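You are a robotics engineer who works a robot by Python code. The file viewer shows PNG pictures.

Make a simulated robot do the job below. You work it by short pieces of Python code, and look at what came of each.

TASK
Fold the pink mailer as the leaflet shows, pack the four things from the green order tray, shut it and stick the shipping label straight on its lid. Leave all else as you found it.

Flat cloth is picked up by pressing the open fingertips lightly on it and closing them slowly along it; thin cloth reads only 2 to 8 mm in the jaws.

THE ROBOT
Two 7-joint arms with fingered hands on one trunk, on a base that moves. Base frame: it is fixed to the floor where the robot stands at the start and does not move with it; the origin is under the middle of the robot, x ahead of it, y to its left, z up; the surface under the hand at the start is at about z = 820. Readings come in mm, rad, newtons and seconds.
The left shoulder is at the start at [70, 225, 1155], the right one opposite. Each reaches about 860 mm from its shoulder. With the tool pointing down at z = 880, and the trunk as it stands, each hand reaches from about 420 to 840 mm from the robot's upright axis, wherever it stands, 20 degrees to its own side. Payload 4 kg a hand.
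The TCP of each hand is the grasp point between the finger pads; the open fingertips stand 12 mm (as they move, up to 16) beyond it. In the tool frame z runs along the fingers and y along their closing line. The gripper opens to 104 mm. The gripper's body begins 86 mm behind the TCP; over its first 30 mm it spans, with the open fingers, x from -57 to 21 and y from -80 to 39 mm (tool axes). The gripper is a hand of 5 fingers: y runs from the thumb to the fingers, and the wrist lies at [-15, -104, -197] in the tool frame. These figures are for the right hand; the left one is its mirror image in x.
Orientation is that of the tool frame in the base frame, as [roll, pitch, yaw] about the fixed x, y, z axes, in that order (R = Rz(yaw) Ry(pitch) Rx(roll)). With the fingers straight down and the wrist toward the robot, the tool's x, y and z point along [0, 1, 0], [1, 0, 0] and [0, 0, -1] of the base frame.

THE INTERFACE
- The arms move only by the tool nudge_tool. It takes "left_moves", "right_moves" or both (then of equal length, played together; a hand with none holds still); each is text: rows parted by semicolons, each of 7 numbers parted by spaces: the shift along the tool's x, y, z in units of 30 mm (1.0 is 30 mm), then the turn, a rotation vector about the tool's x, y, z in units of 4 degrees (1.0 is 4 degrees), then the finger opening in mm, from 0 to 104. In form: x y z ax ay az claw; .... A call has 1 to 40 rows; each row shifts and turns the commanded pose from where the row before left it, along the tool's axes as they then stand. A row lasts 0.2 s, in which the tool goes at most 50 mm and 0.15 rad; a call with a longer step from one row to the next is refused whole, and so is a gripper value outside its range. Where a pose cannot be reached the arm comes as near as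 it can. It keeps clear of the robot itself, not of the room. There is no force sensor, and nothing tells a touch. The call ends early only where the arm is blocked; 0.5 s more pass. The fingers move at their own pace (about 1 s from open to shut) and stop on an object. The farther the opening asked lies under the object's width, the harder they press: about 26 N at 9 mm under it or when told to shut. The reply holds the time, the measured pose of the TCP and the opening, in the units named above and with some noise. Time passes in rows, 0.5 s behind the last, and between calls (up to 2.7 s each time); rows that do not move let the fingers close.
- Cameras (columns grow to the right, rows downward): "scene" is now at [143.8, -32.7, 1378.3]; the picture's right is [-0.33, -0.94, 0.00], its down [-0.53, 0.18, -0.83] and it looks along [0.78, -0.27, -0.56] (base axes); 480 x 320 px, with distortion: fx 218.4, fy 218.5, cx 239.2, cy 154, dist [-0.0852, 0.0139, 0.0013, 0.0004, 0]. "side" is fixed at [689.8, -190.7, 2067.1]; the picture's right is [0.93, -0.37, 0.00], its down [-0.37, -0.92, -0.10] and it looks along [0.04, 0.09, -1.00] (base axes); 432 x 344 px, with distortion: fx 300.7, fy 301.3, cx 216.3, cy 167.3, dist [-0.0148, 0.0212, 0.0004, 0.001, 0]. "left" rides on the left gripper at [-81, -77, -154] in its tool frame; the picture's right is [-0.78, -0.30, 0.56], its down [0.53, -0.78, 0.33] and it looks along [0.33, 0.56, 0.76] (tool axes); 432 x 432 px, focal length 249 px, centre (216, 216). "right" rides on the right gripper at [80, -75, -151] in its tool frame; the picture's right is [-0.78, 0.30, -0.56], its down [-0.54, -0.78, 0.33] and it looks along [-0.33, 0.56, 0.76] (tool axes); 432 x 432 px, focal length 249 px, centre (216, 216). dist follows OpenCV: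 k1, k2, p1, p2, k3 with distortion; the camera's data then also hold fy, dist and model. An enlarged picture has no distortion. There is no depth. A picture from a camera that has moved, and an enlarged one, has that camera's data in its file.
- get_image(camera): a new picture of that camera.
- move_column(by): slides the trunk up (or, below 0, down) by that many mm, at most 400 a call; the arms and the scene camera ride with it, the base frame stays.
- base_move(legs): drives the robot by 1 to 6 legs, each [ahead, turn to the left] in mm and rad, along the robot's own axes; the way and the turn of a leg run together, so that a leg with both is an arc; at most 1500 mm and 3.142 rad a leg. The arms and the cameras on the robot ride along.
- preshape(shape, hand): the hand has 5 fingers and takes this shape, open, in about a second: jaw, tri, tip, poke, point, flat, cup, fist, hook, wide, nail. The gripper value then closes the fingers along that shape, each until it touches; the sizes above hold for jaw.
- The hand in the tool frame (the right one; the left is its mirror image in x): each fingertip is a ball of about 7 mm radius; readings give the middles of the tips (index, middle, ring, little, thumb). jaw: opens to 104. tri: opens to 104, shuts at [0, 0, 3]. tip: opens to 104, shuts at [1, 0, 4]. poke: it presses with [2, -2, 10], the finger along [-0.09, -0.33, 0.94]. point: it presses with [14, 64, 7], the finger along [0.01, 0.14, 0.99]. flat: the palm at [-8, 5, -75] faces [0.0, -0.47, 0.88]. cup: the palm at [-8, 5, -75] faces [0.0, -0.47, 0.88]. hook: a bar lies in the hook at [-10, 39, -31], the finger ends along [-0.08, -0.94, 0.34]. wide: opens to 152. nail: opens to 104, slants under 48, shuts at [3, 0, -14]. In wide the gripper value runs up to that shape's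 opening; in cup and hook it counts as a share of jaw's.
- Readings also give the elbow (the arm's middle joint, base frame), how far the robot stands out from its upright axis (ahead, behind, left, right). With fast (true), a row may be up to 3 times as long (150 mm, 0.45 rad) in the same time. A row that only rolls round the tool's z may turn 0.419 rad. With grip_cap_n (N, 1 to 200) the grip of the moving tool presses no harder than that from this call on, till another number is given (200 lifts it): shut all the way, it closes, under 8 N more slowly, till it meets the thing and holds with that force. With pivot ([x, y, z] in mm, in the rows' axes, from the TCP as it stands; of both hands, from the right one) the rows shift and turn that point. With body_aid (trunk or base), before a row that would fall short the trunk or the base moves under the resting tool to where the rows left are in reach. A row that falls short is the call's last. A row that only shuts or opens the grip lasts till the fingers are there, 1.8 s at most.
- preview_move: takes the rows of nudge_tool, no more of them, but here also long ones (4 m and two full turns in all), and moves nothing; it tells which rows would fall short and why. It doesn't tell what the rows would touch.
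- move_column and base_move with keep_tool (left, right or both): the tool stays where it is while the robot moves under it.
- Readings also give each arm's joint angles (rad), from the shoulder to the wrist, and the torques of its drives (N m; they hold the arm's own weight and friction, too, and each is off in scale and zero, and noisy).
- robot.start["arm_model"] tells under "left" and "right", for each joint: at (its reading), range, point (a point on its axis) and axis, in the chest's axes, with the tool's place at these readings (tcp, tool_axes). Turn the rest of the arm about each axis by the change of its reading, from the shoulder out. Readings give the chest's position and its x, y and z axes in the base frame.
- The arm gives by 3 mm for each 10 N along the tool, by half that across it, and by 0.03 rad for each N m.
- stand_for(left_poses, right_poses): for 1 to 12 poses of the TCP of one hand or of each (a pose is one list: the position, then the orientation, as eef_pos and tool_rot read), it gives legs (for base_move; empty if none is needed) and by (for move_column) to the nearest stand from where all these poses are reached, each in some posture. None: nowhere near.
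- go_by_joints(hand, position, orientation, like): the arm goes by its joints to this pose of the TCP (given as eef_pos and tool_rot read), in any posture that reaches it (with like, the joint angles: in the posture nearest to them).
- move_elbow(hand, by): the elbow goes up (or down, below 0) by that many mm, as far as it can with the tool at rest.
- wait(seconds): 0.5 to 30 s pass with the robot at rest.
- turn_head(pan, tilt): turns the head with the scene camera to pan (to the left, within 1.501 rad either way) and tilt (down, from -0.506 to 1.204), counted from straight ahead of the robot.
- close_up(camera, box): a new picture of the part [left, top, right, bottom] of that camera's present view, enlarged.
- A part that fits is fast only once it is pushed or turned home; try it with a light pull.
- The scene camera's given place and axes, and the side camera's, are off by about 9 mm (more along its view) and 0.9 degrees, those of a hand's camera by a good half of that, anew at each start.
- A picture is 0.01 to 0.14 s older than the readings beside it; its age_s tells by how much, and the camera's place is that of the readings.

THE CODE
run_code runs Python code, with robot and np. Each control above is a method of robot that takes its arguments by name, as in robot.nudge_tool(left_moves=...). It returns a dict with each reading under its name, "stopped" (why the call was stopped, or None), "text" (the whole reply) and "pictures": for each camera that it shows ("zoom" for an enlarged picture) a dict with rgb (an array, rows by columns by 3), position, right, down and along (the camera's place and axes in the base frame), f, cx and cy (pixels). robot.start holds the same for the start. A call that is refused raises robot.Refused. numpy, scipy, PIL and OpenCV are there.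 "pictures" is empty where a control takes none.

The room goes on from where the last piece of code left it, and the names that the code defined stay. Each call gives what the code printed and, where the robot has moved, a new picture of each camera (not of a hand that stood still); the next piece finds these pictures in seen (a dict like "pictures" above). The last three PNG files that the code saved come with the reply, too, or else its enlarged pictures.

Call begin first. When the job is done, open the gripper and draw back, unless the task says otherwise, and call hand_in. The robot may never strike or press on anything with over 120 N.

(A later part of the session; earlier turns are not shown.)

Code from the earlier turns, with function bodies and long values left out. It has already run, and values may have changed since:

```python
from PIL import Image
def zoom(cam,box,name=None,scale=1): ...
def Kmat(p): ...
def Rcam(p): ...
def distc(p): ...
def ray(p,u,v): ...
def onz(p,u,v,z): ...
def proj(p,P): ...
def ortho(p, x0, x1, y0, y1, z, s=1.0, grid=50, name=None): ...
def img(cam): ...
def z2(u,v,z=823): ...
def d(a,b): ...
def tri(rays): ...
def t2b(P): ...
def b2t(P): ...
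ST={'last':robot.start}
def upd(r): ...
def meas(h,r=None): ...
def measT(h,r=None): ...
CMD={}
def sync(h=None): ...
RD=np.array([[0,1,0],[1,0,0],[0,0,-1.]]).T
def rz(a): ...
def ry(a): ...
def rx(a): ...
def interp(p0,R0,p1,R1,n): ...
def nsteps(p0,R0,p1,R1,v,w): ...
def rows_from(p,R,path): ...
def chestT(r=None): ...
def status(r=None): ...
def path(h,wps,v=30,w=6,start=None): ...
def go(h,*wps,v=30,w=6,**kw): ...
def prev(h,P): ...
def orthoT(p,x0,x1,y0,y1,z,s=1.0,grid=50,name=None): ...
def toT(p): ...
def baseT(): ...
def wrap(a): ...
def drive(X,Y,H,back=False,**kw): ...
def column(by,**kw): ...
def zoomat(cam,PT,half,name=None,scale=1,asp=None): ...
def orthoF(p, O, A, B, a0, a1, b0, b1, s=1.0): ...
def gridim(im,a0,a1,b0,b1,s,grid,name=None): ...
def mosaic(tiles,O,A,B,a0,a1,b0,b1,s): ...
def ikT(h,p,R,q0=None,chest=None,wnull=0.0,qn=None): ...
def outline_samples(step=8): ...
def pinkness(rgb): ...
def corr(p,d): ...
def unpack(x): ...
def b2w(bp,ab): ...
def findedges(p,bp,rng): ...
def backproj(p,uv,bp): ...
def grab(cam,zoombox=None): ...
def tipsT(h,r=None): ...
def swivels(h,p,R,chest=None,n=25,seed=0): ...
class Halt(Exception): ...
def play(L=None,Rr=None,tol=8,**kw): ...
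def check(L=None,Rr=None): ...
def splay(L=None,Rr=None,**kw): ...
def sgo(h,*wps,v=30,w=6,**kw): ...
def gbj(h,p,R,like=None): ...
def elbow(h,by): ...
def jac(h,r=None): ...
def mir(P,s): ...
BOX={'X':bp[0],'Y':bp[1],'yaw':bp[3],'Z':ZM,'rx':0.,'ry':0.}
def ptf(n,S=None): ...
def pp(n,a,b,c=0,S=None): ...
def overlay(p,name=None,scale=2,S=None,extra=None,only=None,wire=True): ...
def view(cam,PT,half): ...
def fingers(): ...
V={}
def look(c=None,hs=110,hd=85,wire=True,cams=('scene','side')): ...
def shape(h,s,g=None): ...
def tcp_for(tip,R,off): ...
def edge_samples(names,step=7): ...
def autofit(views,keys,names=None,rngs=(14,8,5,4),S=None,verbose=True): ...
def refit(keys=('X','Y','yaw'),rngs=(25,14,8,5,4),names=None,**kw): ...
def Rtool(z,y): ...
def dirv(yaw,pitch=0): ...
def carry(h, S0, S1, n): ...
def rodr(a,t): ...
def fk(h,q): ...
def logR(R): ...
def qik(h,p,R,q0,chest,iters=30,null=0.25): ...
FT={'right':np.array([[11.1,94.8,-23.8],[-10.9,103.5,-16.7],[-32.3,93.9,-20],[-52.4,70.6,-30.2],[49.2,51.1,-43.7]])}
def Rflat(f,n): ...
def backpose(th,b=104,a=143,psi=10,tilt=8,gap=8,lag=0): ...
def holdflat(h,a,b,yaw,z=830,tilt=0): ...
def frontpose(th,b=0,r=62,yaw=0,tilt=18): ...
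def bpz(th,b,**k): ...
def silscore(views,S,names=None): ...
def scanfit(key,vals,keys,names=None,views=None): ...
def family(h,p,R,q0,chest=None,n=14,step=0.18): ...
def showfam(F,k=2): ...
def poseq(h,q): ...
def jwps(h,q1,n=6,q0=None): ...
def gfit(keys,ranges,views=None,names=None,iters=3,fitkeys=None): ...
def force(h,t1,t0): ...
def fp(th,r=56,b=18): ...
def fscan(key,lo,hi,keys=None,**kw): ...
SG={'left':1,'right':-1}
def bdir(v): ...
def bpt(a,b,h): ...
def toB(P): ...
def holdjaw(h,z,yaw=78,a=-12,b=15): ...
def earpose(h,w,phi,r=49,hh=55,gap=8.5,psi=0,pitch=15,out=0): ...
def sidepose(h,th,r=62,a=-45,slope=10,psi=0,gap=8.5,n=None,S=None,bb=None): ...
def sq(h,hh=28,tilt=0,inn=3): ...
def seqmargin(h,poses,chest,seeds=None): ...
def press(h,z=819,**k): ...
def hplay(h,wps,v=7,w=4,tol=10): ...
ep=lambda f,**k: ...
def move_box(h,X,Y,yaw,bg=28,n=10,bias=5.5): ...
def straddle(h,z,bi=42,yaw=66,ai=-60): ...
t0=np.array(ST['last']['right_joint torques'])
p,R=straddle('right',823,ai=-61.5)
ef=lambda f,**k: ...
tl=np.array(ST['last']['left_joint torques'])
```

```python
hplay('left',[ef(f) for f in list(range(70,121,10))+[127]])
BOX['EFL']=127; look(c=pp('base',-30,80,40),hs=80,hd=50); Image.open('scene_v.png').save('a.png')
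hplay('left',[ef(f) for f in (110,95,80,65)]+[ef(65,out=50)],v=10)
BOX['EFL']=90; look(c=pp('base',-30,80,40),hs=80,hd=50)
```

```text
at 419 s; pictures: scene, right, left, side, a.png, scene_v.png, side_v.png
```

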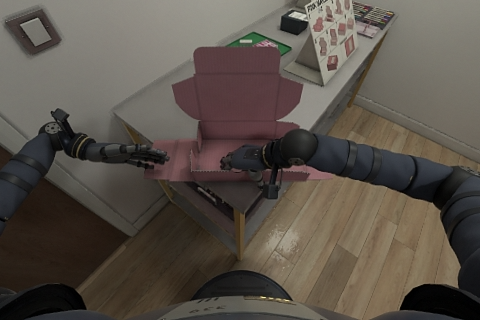

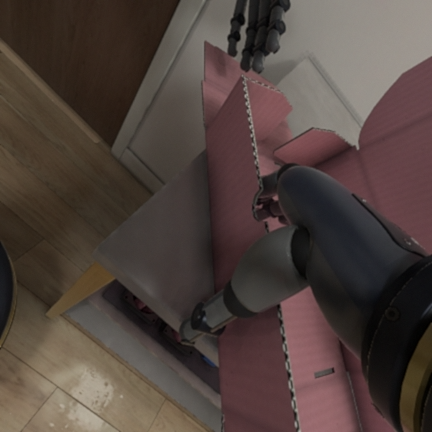

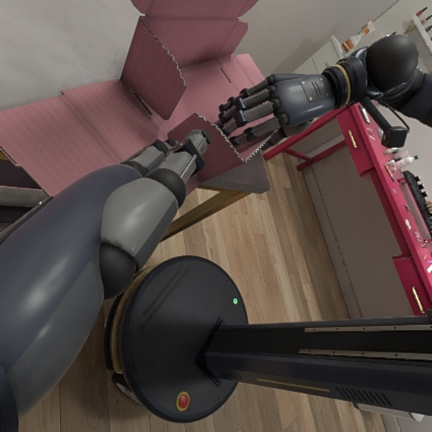

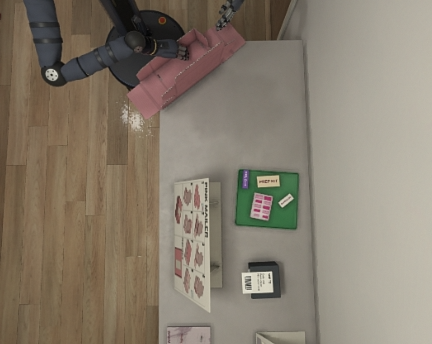

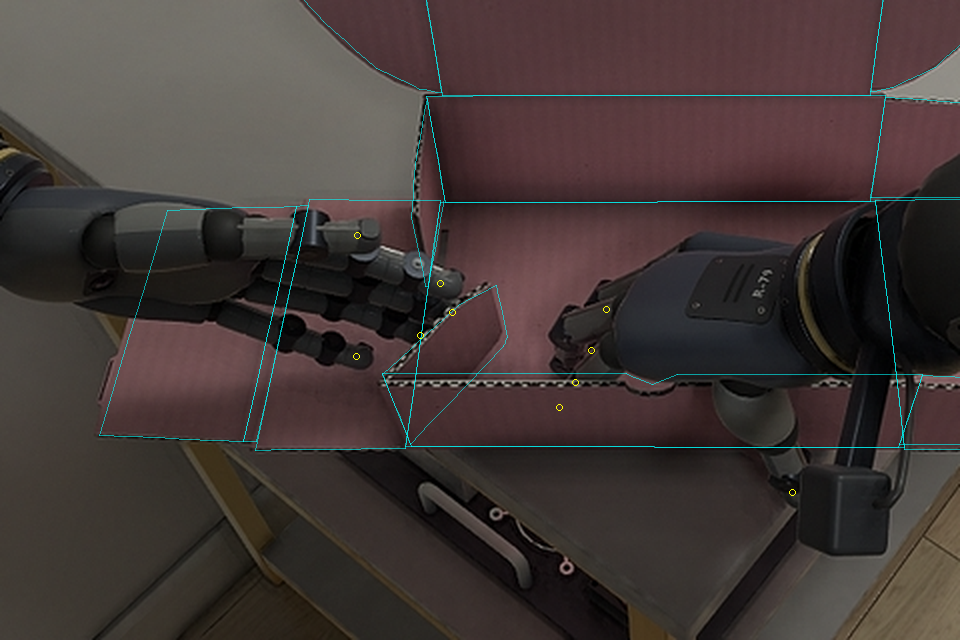

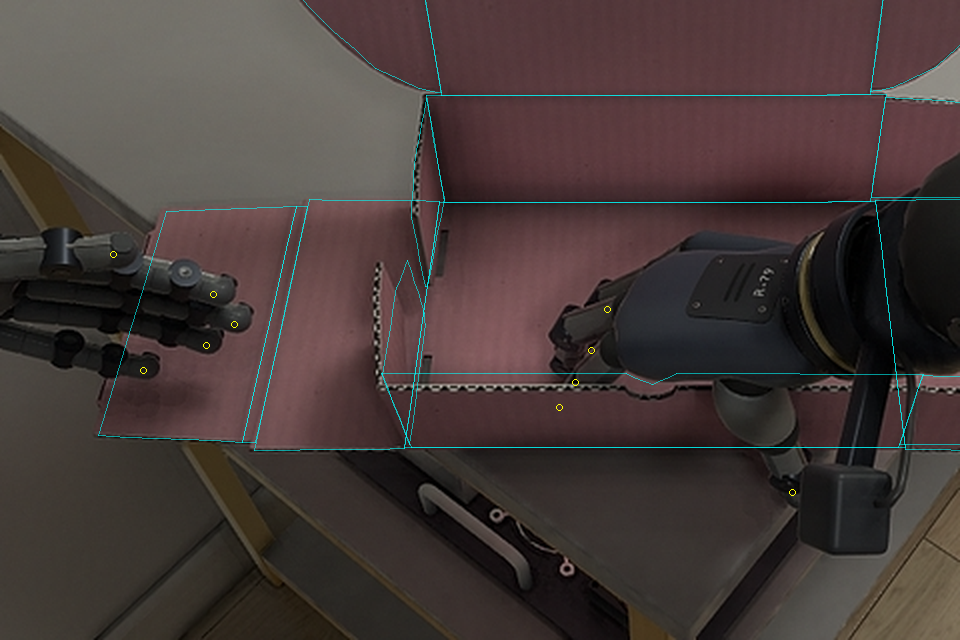

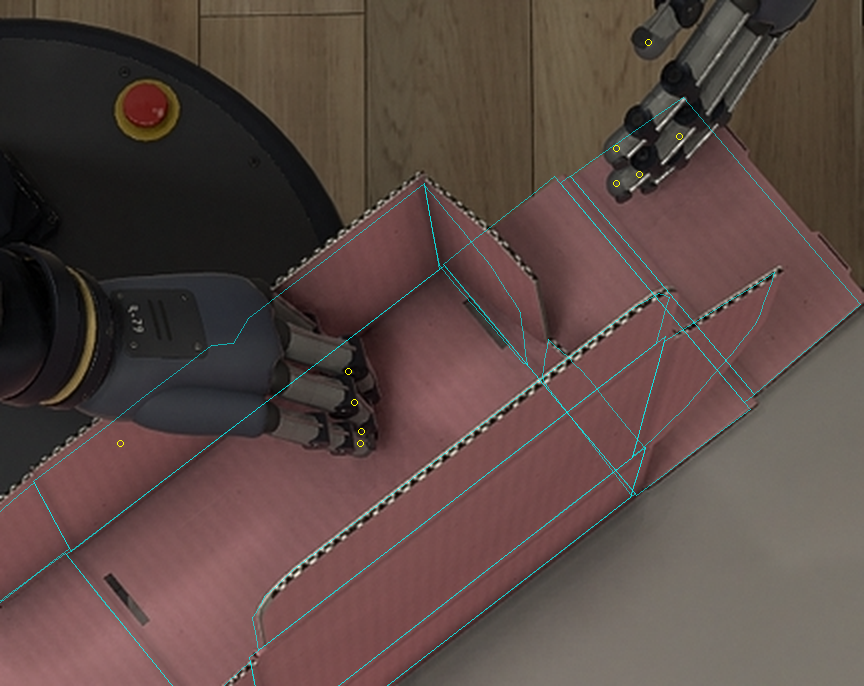

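```python
hplay('left',[ef(65)+(None,15)]+[ef(f) for f in (80,95,110,122,131,139)],v=8)
robot.wait(seconds=2)
hplay('left',[ef(f) for f in (125,110,95,80,65)]+[ef(65,out=50)],v=10)
BOX['EFL']=90; BOX['F']=85; look(c=pp('base',-30,80,40),hs=80,hd=50)
```

```text
at 429 s; pictures: scene, side, scene_v.png, side_v.png
```

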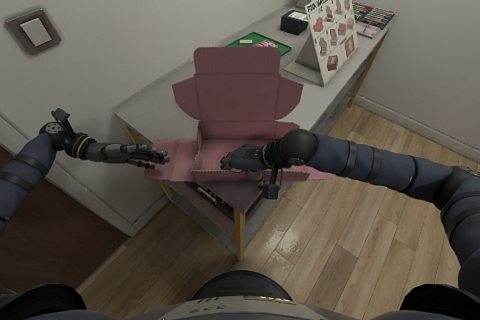

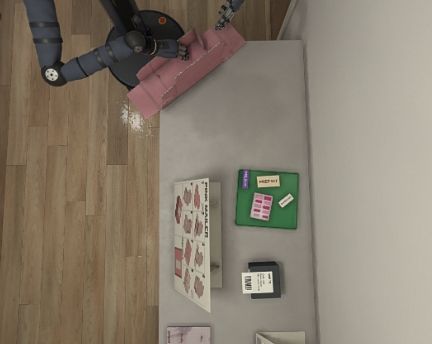

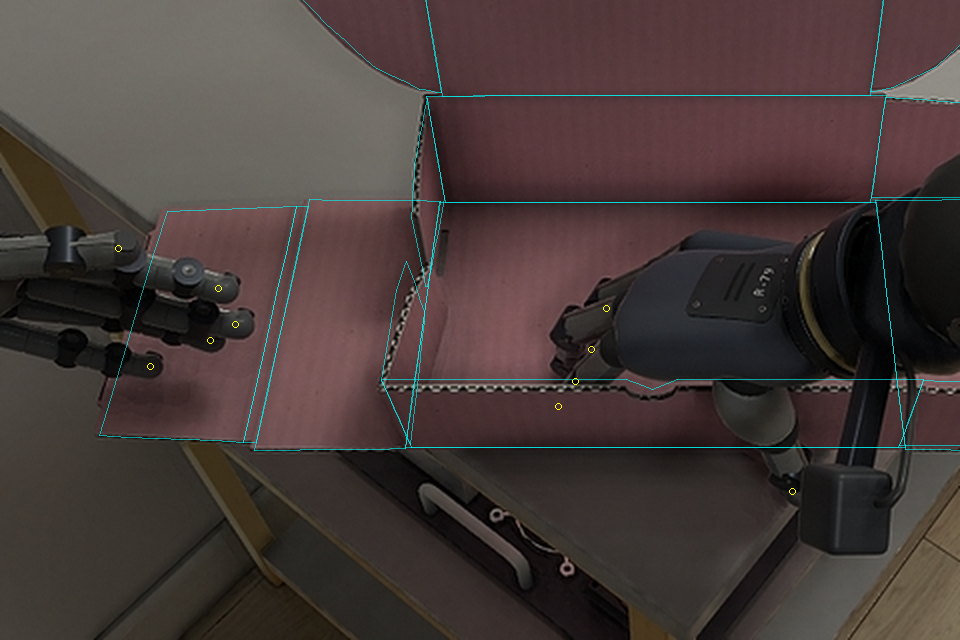

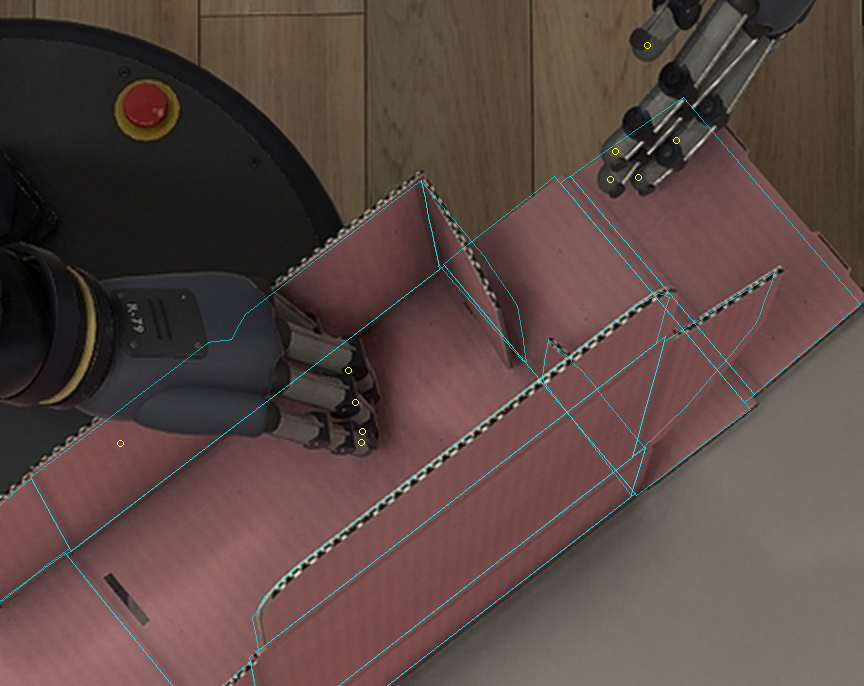

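```python
BOX['EFL']=98
p,R,_=CMD['left']; sgo('left',(p+bdir([-20,60,130]),R),v=25)
p,R,_=CMD['right']; sgo('right',(p+[0,0,25],R,None,6),(p+[0,0,125],R,None,15),(p+bdir([-10,-270,170]),rz(BOX['yaw']+50)@RD,None,30),tol=20)
shape('left','jaw'); shape('right','flat'); sync()
look(c=pp('base',0,0,60),hs=150,hd=90); gfit(['X','Y','yaw','F','B'],[3,3,2,5,3],iters=1)
p,R=holdjaw('left',833)
sgo('left',(p+bdir([-30,150,170]),rz(BOX['yaw']-60)@RD,104),(p+[0,0,120],R),(p+[0,0,15],R),v=20)
p,R=earpose('right','B',-18,psi=18,out=60,hh=47,pitch=22)
sgo('right',(p+bdir([-40,-30,90]),R),(p,R),v=25)
status(); print(toB(tipsT('right')))
look(c=pp('base',0,0,60),hs=170,hd=90)
```

```text
{'X': 105.9, 'Y': -112.4, 'yaw': -52.1, 'F': 83.7, 'B': 81.9} n [265, 220] med 0.33
t 452.4 stopped: None
L [110.2 -92.3 846.4] err [-0.2  1.4 -1.6] [-0.   0.   0.1] open 96.1 jaw q [ 0.75  0.46 -0.89  1.75  1.15 -1.28 -0.44] elb [252. 274. 966.]
R [ -97.2 -300.5  897.5] err [ 0.2 -2.2 -2.5] [ 0.2  0.  -0.2] open 96.2 flat q [ 1.    0.76 -1.1   0.77  2.38 -1.65 -0.24] elb [-375. -222. 1050.]
chest [-206.   274.2 1178.2] hd -51.8
[[ 108.8 -224.4   66.2]
 [ 112.5 -223.8   40.6]
 [ 109.  -240.7   24.1]
 [ 103.  -272.    13.4]
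 [  98.1 -253.6  109. ]]
at 453 s; pictures: scene, right, left, side, scene_v.png, side_v.png
```

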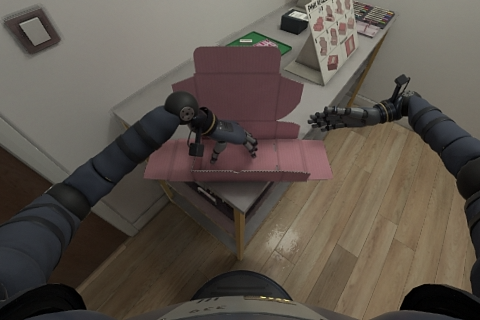

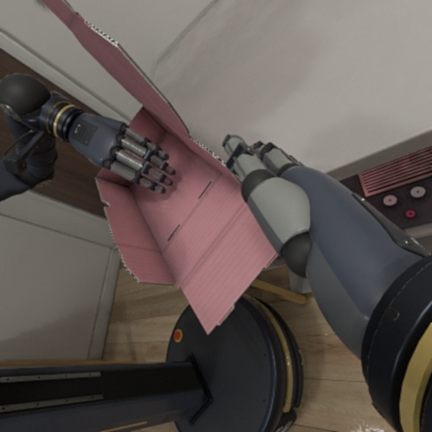

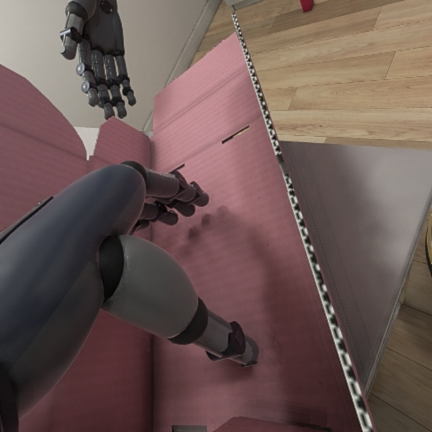

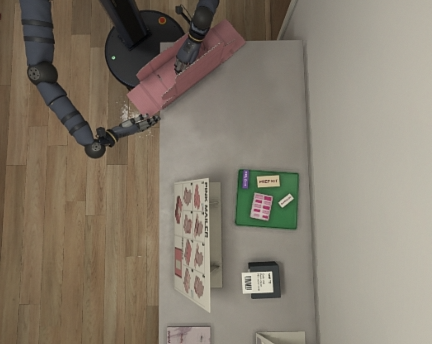

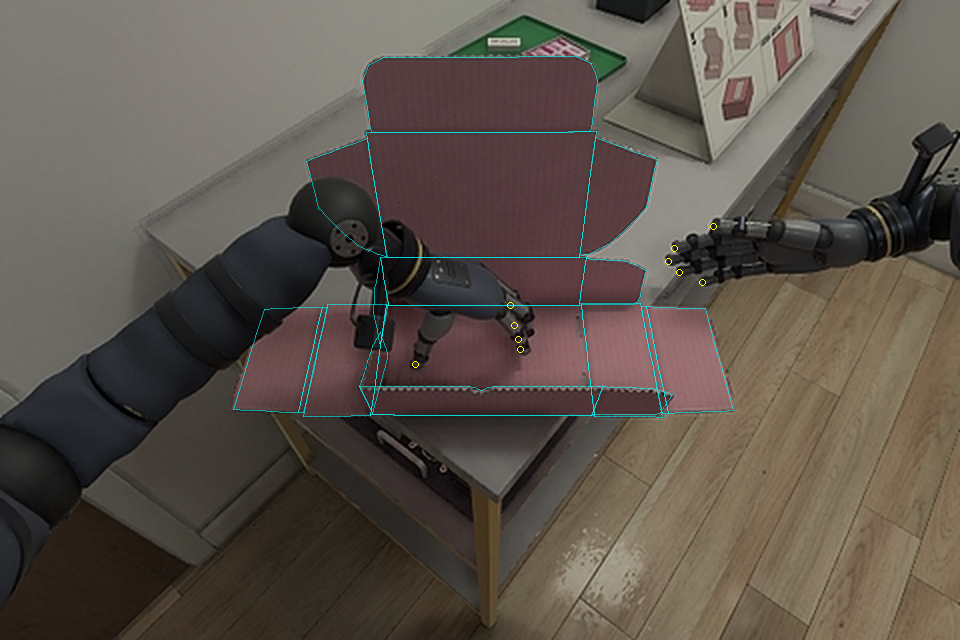

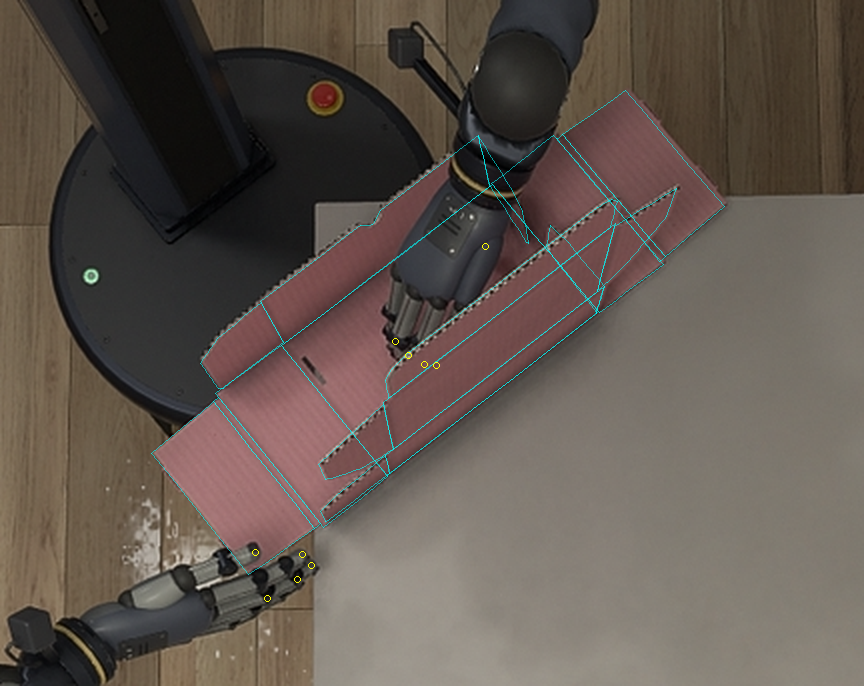

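```python
def holdjaw(h,z,yaw=78,a=-12,b=15,tilt=2.0):
    s=SG[h]; p=bpt(a,s*b,0); p[2]=z; return p,rz(BOX['yaw']-s*yaw)@ry(tilt)@RD
press('left',817)
ep=lambda f,**k: earpose('right','B',f,psi=18-8*max(0,f)/120,hh=47,pitch=22,r=52,**k)
hplay('right',[ep(-18)+(None,15)]+[ep(f) for f in range(0,61,10)])
print(toB(tipsT('right')))
BOX['EBR']=60; look(c=pp('base',20,-80,40),hs=80,hd=50)
```

```text
hold [-0.6  7.1 31.9] [10.2  8.9 12.8 31.8  6.9]
[[  45.3 -154.1   75.6]
 [  46.5 -152.    51.9]
 [  45.5 -170.2   33.3]
 [  41.1 -201.7   22.6]
 [  37.2 -184.   118.4]]
at 463 s; pictures: scene, right, left, side, scene_v.png, side_v.png
```

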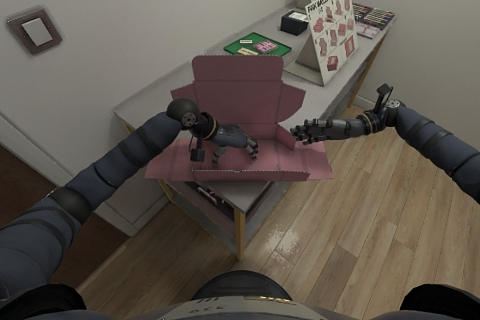

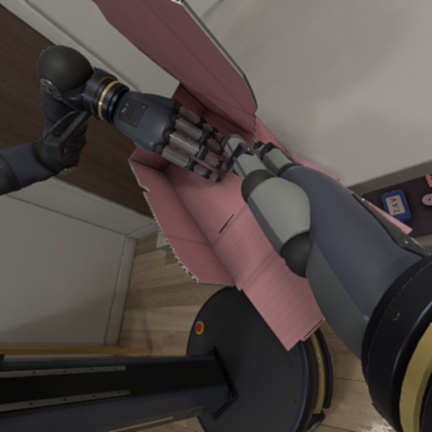

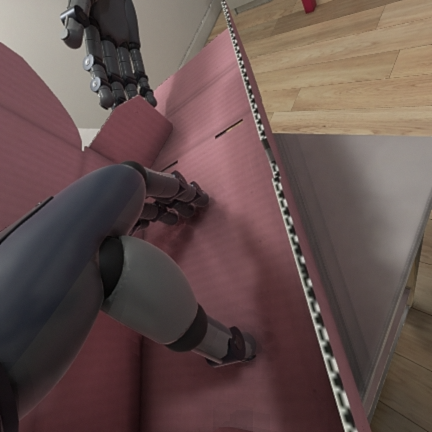

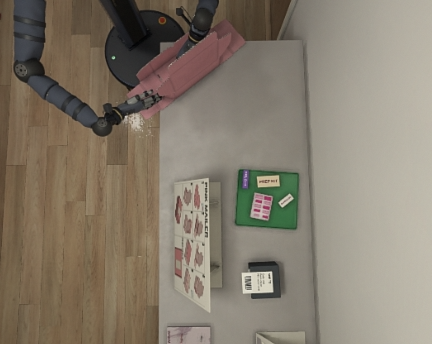

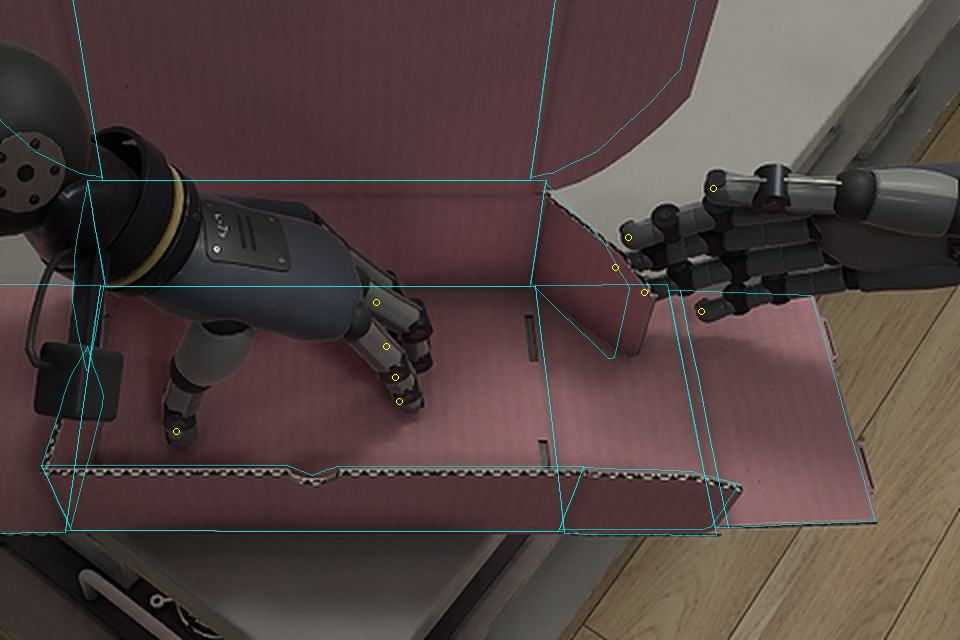

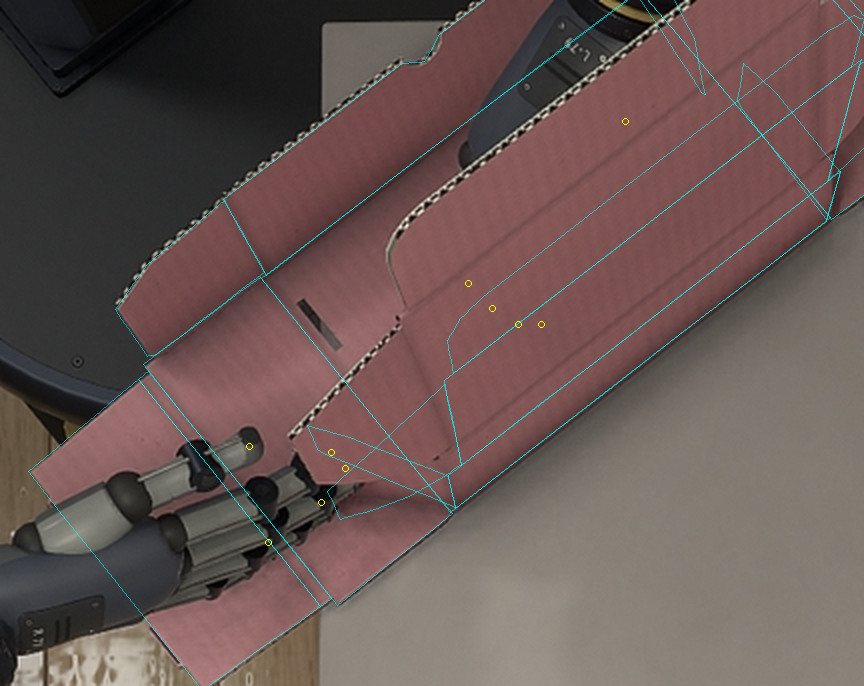

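```python
hplay('right',[ep(f) for f in list(range(70,121,10))+[128]])
BOX['EBR']=128; look(c=pp('base',20,-80,40),hs=80,hd=50,cams=('scene',)); Image.open('scene_v.png').save('a.png')
hplay('right',[ep(f) for f in (110,95,80,65)]+[ep(65,out=50)],v=10)
BOX['EBR']=90; look(c=pp('base',20,-80,40),hs=80,hd=50)
```

```text
at 474 s; pictures: scene, right, side, a.png, scene_v.png, side_v.png
```

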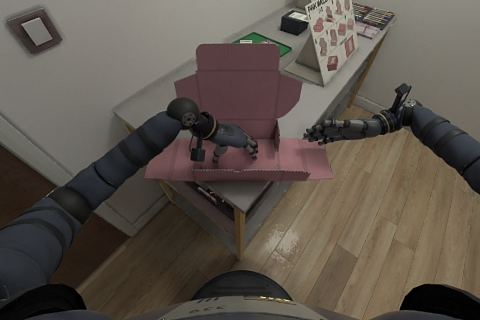

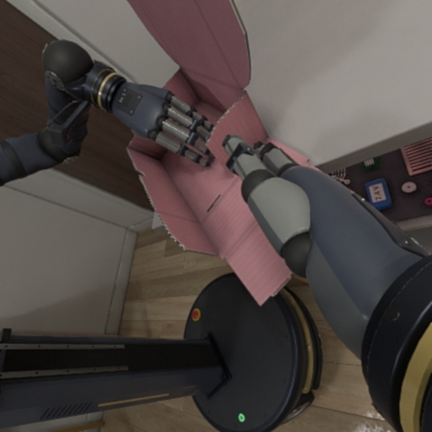

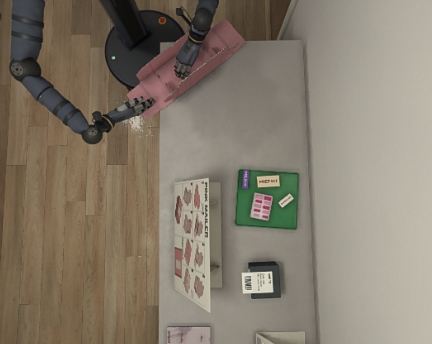

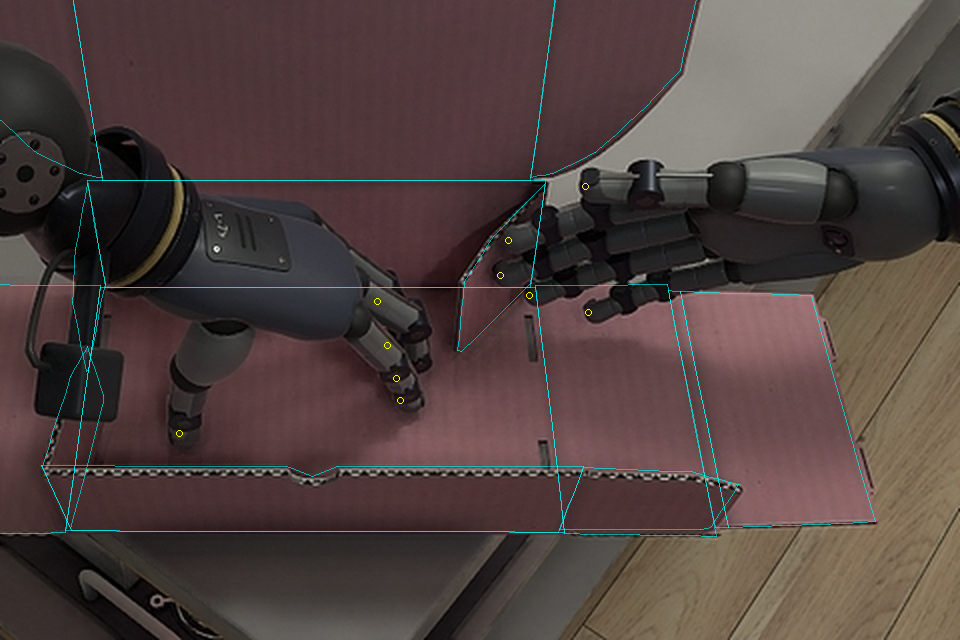

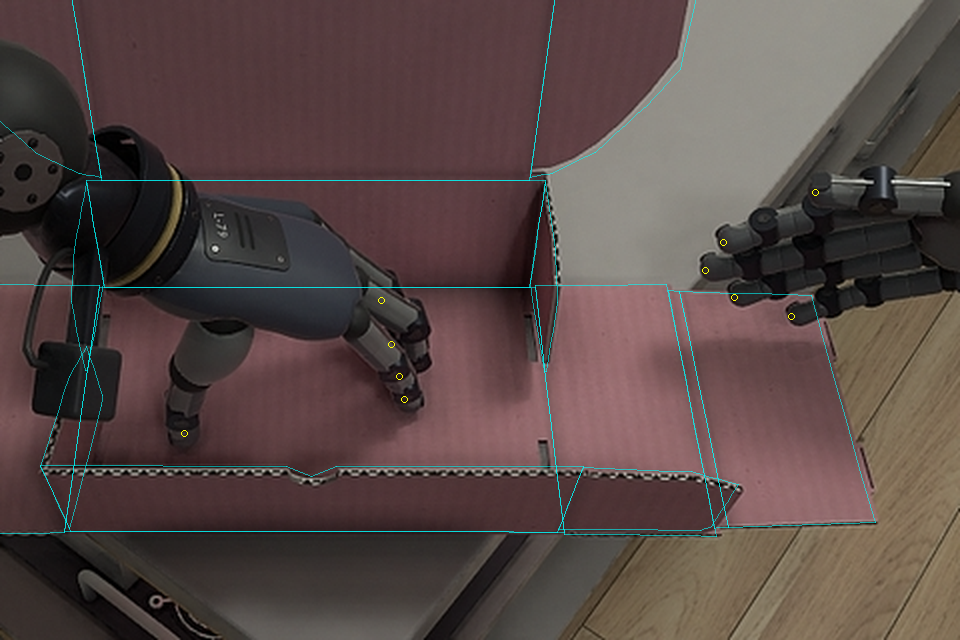

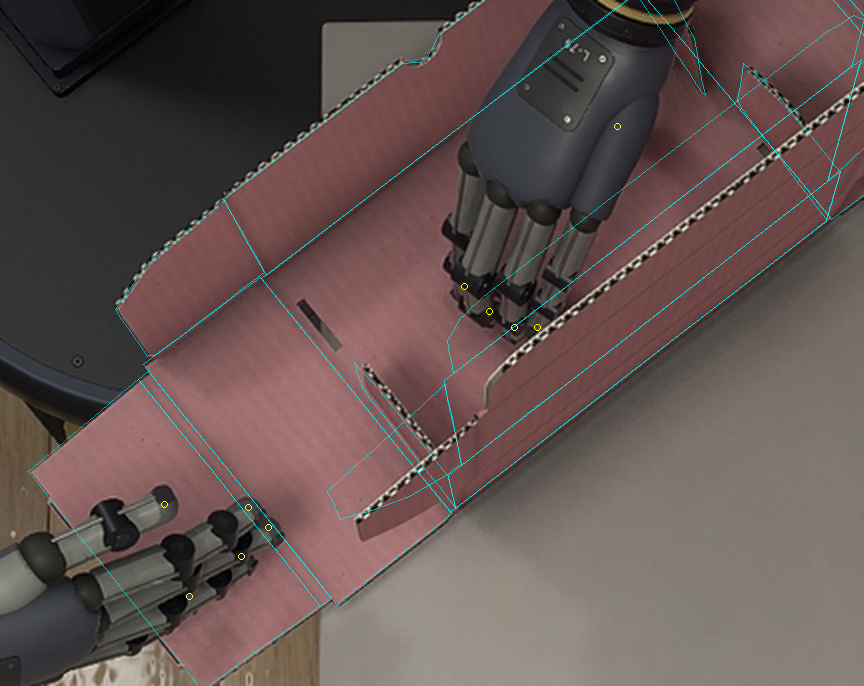

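```python
BOX['B']=77
p,R,_=CMD['left']; sgo('left',(p+[0,0,28],R,None,6),(p+[0,0,110],R,None,15),tol=20)
p,R=straddle('left',910,ai=-61.5); sgo('left',(p+[0,0,15],R),v=20)
look(c=pp('base',0,0,60),hs=150,hd=90); gfit(['X','Y','yaw','F','B'],[3,3,2,5,3],iters=1)
p,R=straddle('left',900,ai=-62.5); sgo('left',(p,R),(p+[0,0,-60],R,None,8))
t0=np.array(ST['last']['left_joint torques'])
p,R=straddle('left',823,ai=-62.5); sgo('left',(p,R),v=5,tol=25); print(force('left',ST['last']['left_joint torques'],t0)); print(toB(tipsT('left')))
ef=lambda f,**k: earpose('right','F',f,psi=22-12*max(0,f)/120,hh=45,pitch=24,r=52,**k)
hplay('right',[ep(65,out=75),ef(-22,out=60),ef(-22)],v=20,w=6)
hplay('right',[ef(f) for f in range(0,61,10)])
BOX['EFR']=60; look(c=pp('base',-30,-80,40),hs=80,hd=50)
```

```text
{'X': 106.5, 'Y': -112.8, 'yaw': -52.1, 'F': 83.5, 'B': 70.6} n [180, 343] med 0.3
[ 0.1  1.5 19. ]
[[ -61.   -43.7    9.3]
 [ -45.2  -37.2    8. ]
 [ -29.8  -30.7   11.7]
 [ -17.1  -22.    30.5]
 [-104.2   65.2    4.3]]
at 497 s; pictures: scene, right, left, side, scene_v.png, side_v.png
```

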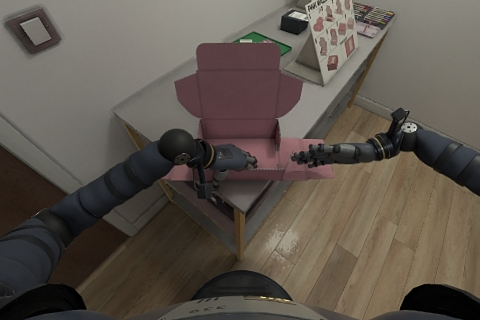

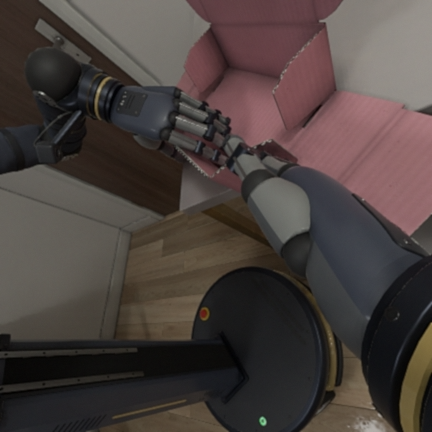

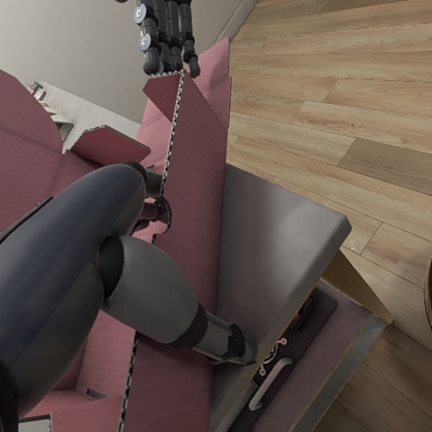

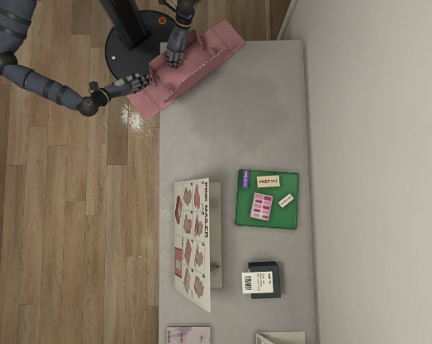

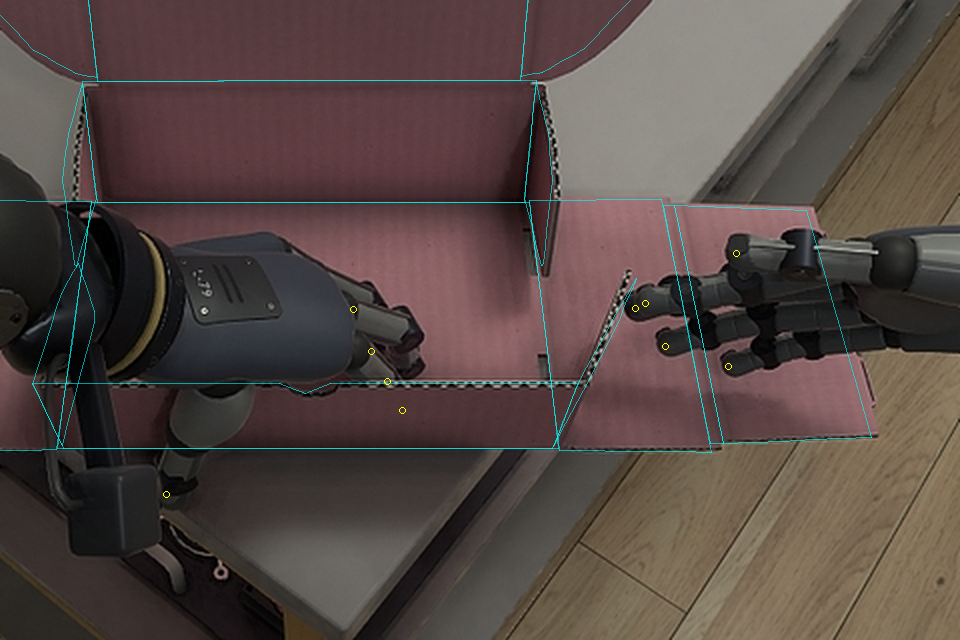

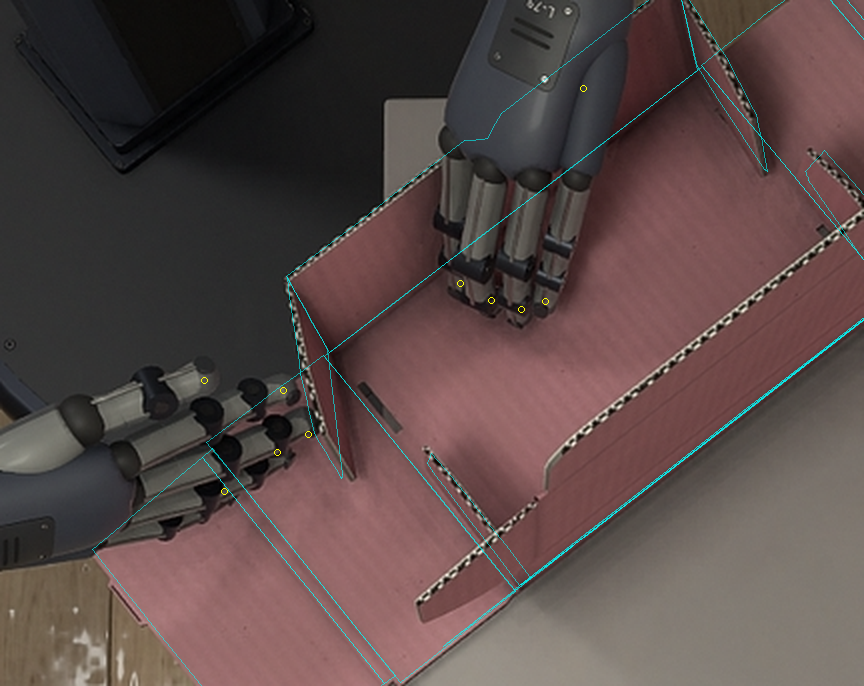

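```python
hplay('right',[ef(f) for f in list(range(70,121,10))+[131]])
robot.wait(seconds=1)
hplay('right',[ef(f) for f in (120,105,90,75,65)]+[ef(65,out=50)],v=10)
BOX['EFR']=90; BOX['B']=77; look(c=pp('base',0,-20,40),hs=100,hd=60)
autofit([V['scene'],V['side']],['B','LID'],names=['LID','TK','DL','DR'],rngs=(8,5,4))
```

```text
{'B': 76.3, 'LID': 0.5} n [25, 8] med 0.58
at 507 s; pictures: scene, right, side, scene_v.png, side_v.png
```

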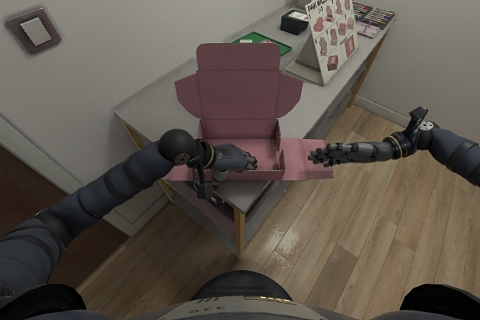

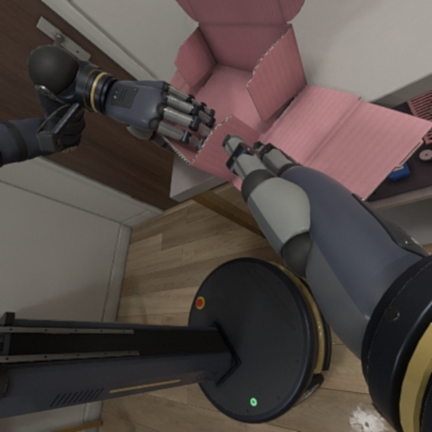

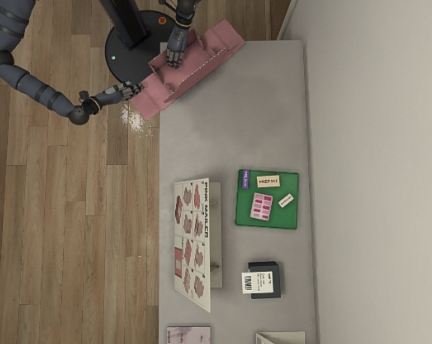

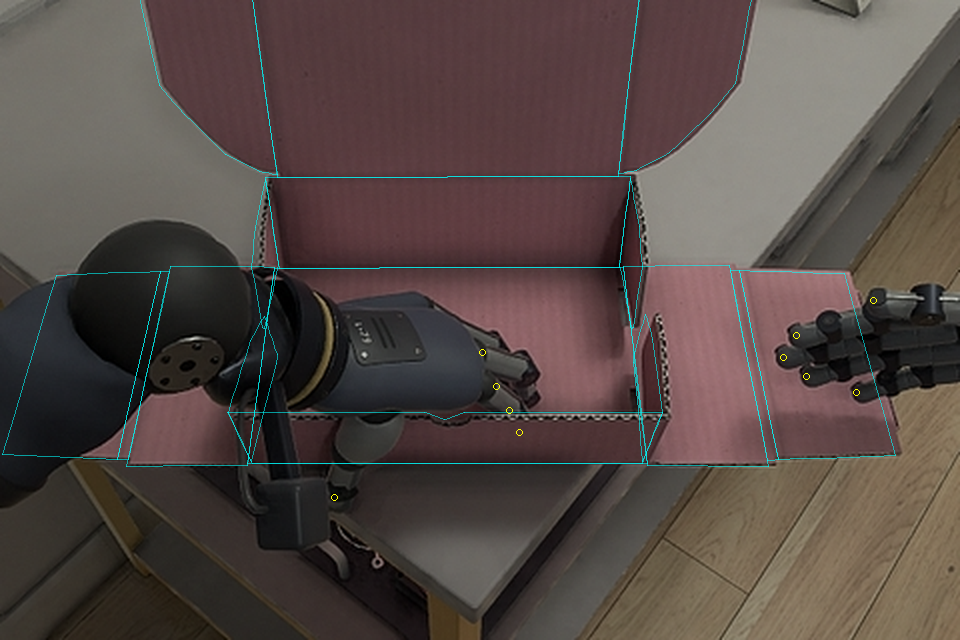

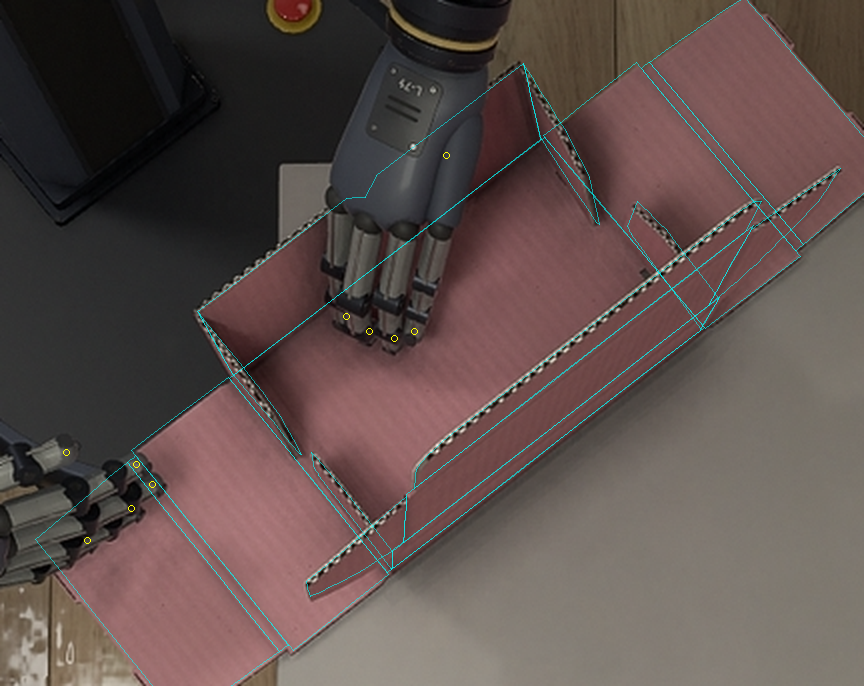

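```python
def behind(h,th,b=100,hh=46,psi=10,pitch=18,gap=9,lag=12,out=0):
    s=SG[h]; S=dict(BOX); S['B']=th
    tip=pp('B',77+hh,s*(b+out),-gap,S)
    f=bdir(rz(s*psi)@np.array([0,-s*np.cos(np.radians(pitch)),-np.sin(np.radians(pitch))]))
    R=Rflat(f,bdir([-np.cos(np.radians(lag)),0,np.sin(np.radians(lag))])); return tcp_for(tip,R,FT[h][1]),R
hplay('right',[ep(65,out=80),behind('right',60,out=120),behind('right',60)],v=20,w=6)
print(toB(tipsT('right')))
t0=np.array(ST['last']['right_joint torques'])
for th in (75,85,91,95):
    hplay('right',[behind('right',th)],v=5)
    look(c=pp('base',60,0,140),hs=130,hd=70,cams=('scene','side')); 
    gfit(['B'],[12],names=['LID','TK','DL','DR'],iters=2); print(th,toB(tipsT('right'))[1],force('right',ST['last']['right_joint torques'],t0))
```

```text
Traceback (most recent call last):
  File "code68", line 7, in <module>
    hplay('right',[ep(65,out=80),behind('right',60,out=120),behind('right',60)],v=20,w=6)
    ~~~~~^^^^^^^^^^^^^^^^^^^^^^^^^^^^^^^^^^^^^^^^^^^^^^^^^^^^^^^^^^^^^^^^^^^^^^^^^^^^^^^^
  File "code55", line 7, in hplay
    P=path(h,wps,v,w); return splay(P if h=='left' else None,P if h=='right' else None,tol=tol)
                              ~~~~~^^^^^^^^^^^^^^^^^^^^^^^^^^^^^^^^^^^^^^^^^^^^^^^^^^^^^^^^^^^^
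  File "code20", line 27, in splay
    check(L,Rr); return play(L,Rr,**kw)
    ~~~~~^^^^^^
  File "code20", line 25, in check
    if 'every row' not in t: raise Halt('NOT MOVED '+t.split('\n')[0][:400])
                             ^^^^^^^^^^^^^^^^^^^^^^^^^^^^^^^^^^^^^^^^^^^^^^^
Halt: NOT MOVED right hand would fall short: row 9 (row 9: joint 6 at its end (1 is at the shoulder); short by 14.0 mm and 0.052 rad; another posture of the arm reaches the last pose; with body_aid the robot looks for a place from which the rows are in reach)
at 509 s; pictures: scene, side
```

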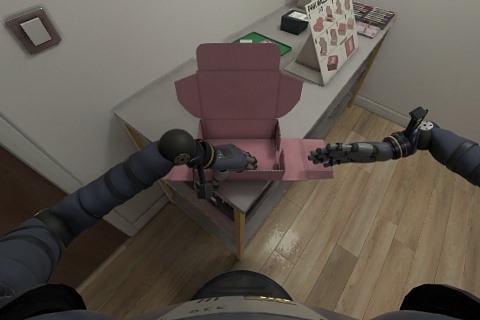

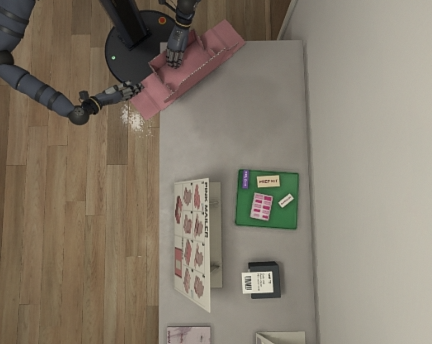

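```python
hplay('right',[ep(65,out=70),behind('right',60,out=95,psi=20),behind('right',60,psi=14)],v=20,w=6)
print(toB(tipsT('right')))
t0=np.array(ST['last']['right_joint torques'])
for th in (75,85,91,95):
    hplay('right',[behind('right',th,psi=12)],v=5)
    look(c=pp('base',60,0,140),hs=130,hd=70,cams=('scene','side')); 
    gfit(['B'],[12],names=['LID','TK','DL','DR'],iters=2); print(th,toB(tipsT('right'))[1],force('right',ST['last']['right_joint torques'],t0))
```

```text
[[ 115.9 -105.4   58.5]
 [ 114.5 -100.7   32.7]
 [ 106.9 -115.2   15.5]
 [  96.9 -142.7    4.5]
 [ 112.9 -138.7   98.6]]
{'B': 82.4} n [71, 3] med 0.98
75 [ 104.3 -102.6   37.3] [ 1.  -0.2 -2.9]
{'B': 86.8} n [68, 25] med 0.52
85 [  97.1 -101.7   42.7] [ 1.5 -0.1 -3.1]
{'B': 89.5} n [67, 15] med 0.74
91 [  91.8 -101.7   41.8] [ 0.7 -0.1 -2.2]
{'B': 90.7} n [72, 18] med 0.8
95 [  89.2 -102.5   43.1] [ 2.4 -1.3 -1.7]
at 523 s; pictures: scene, right, left, side, scene_v.png, side_v.png
```

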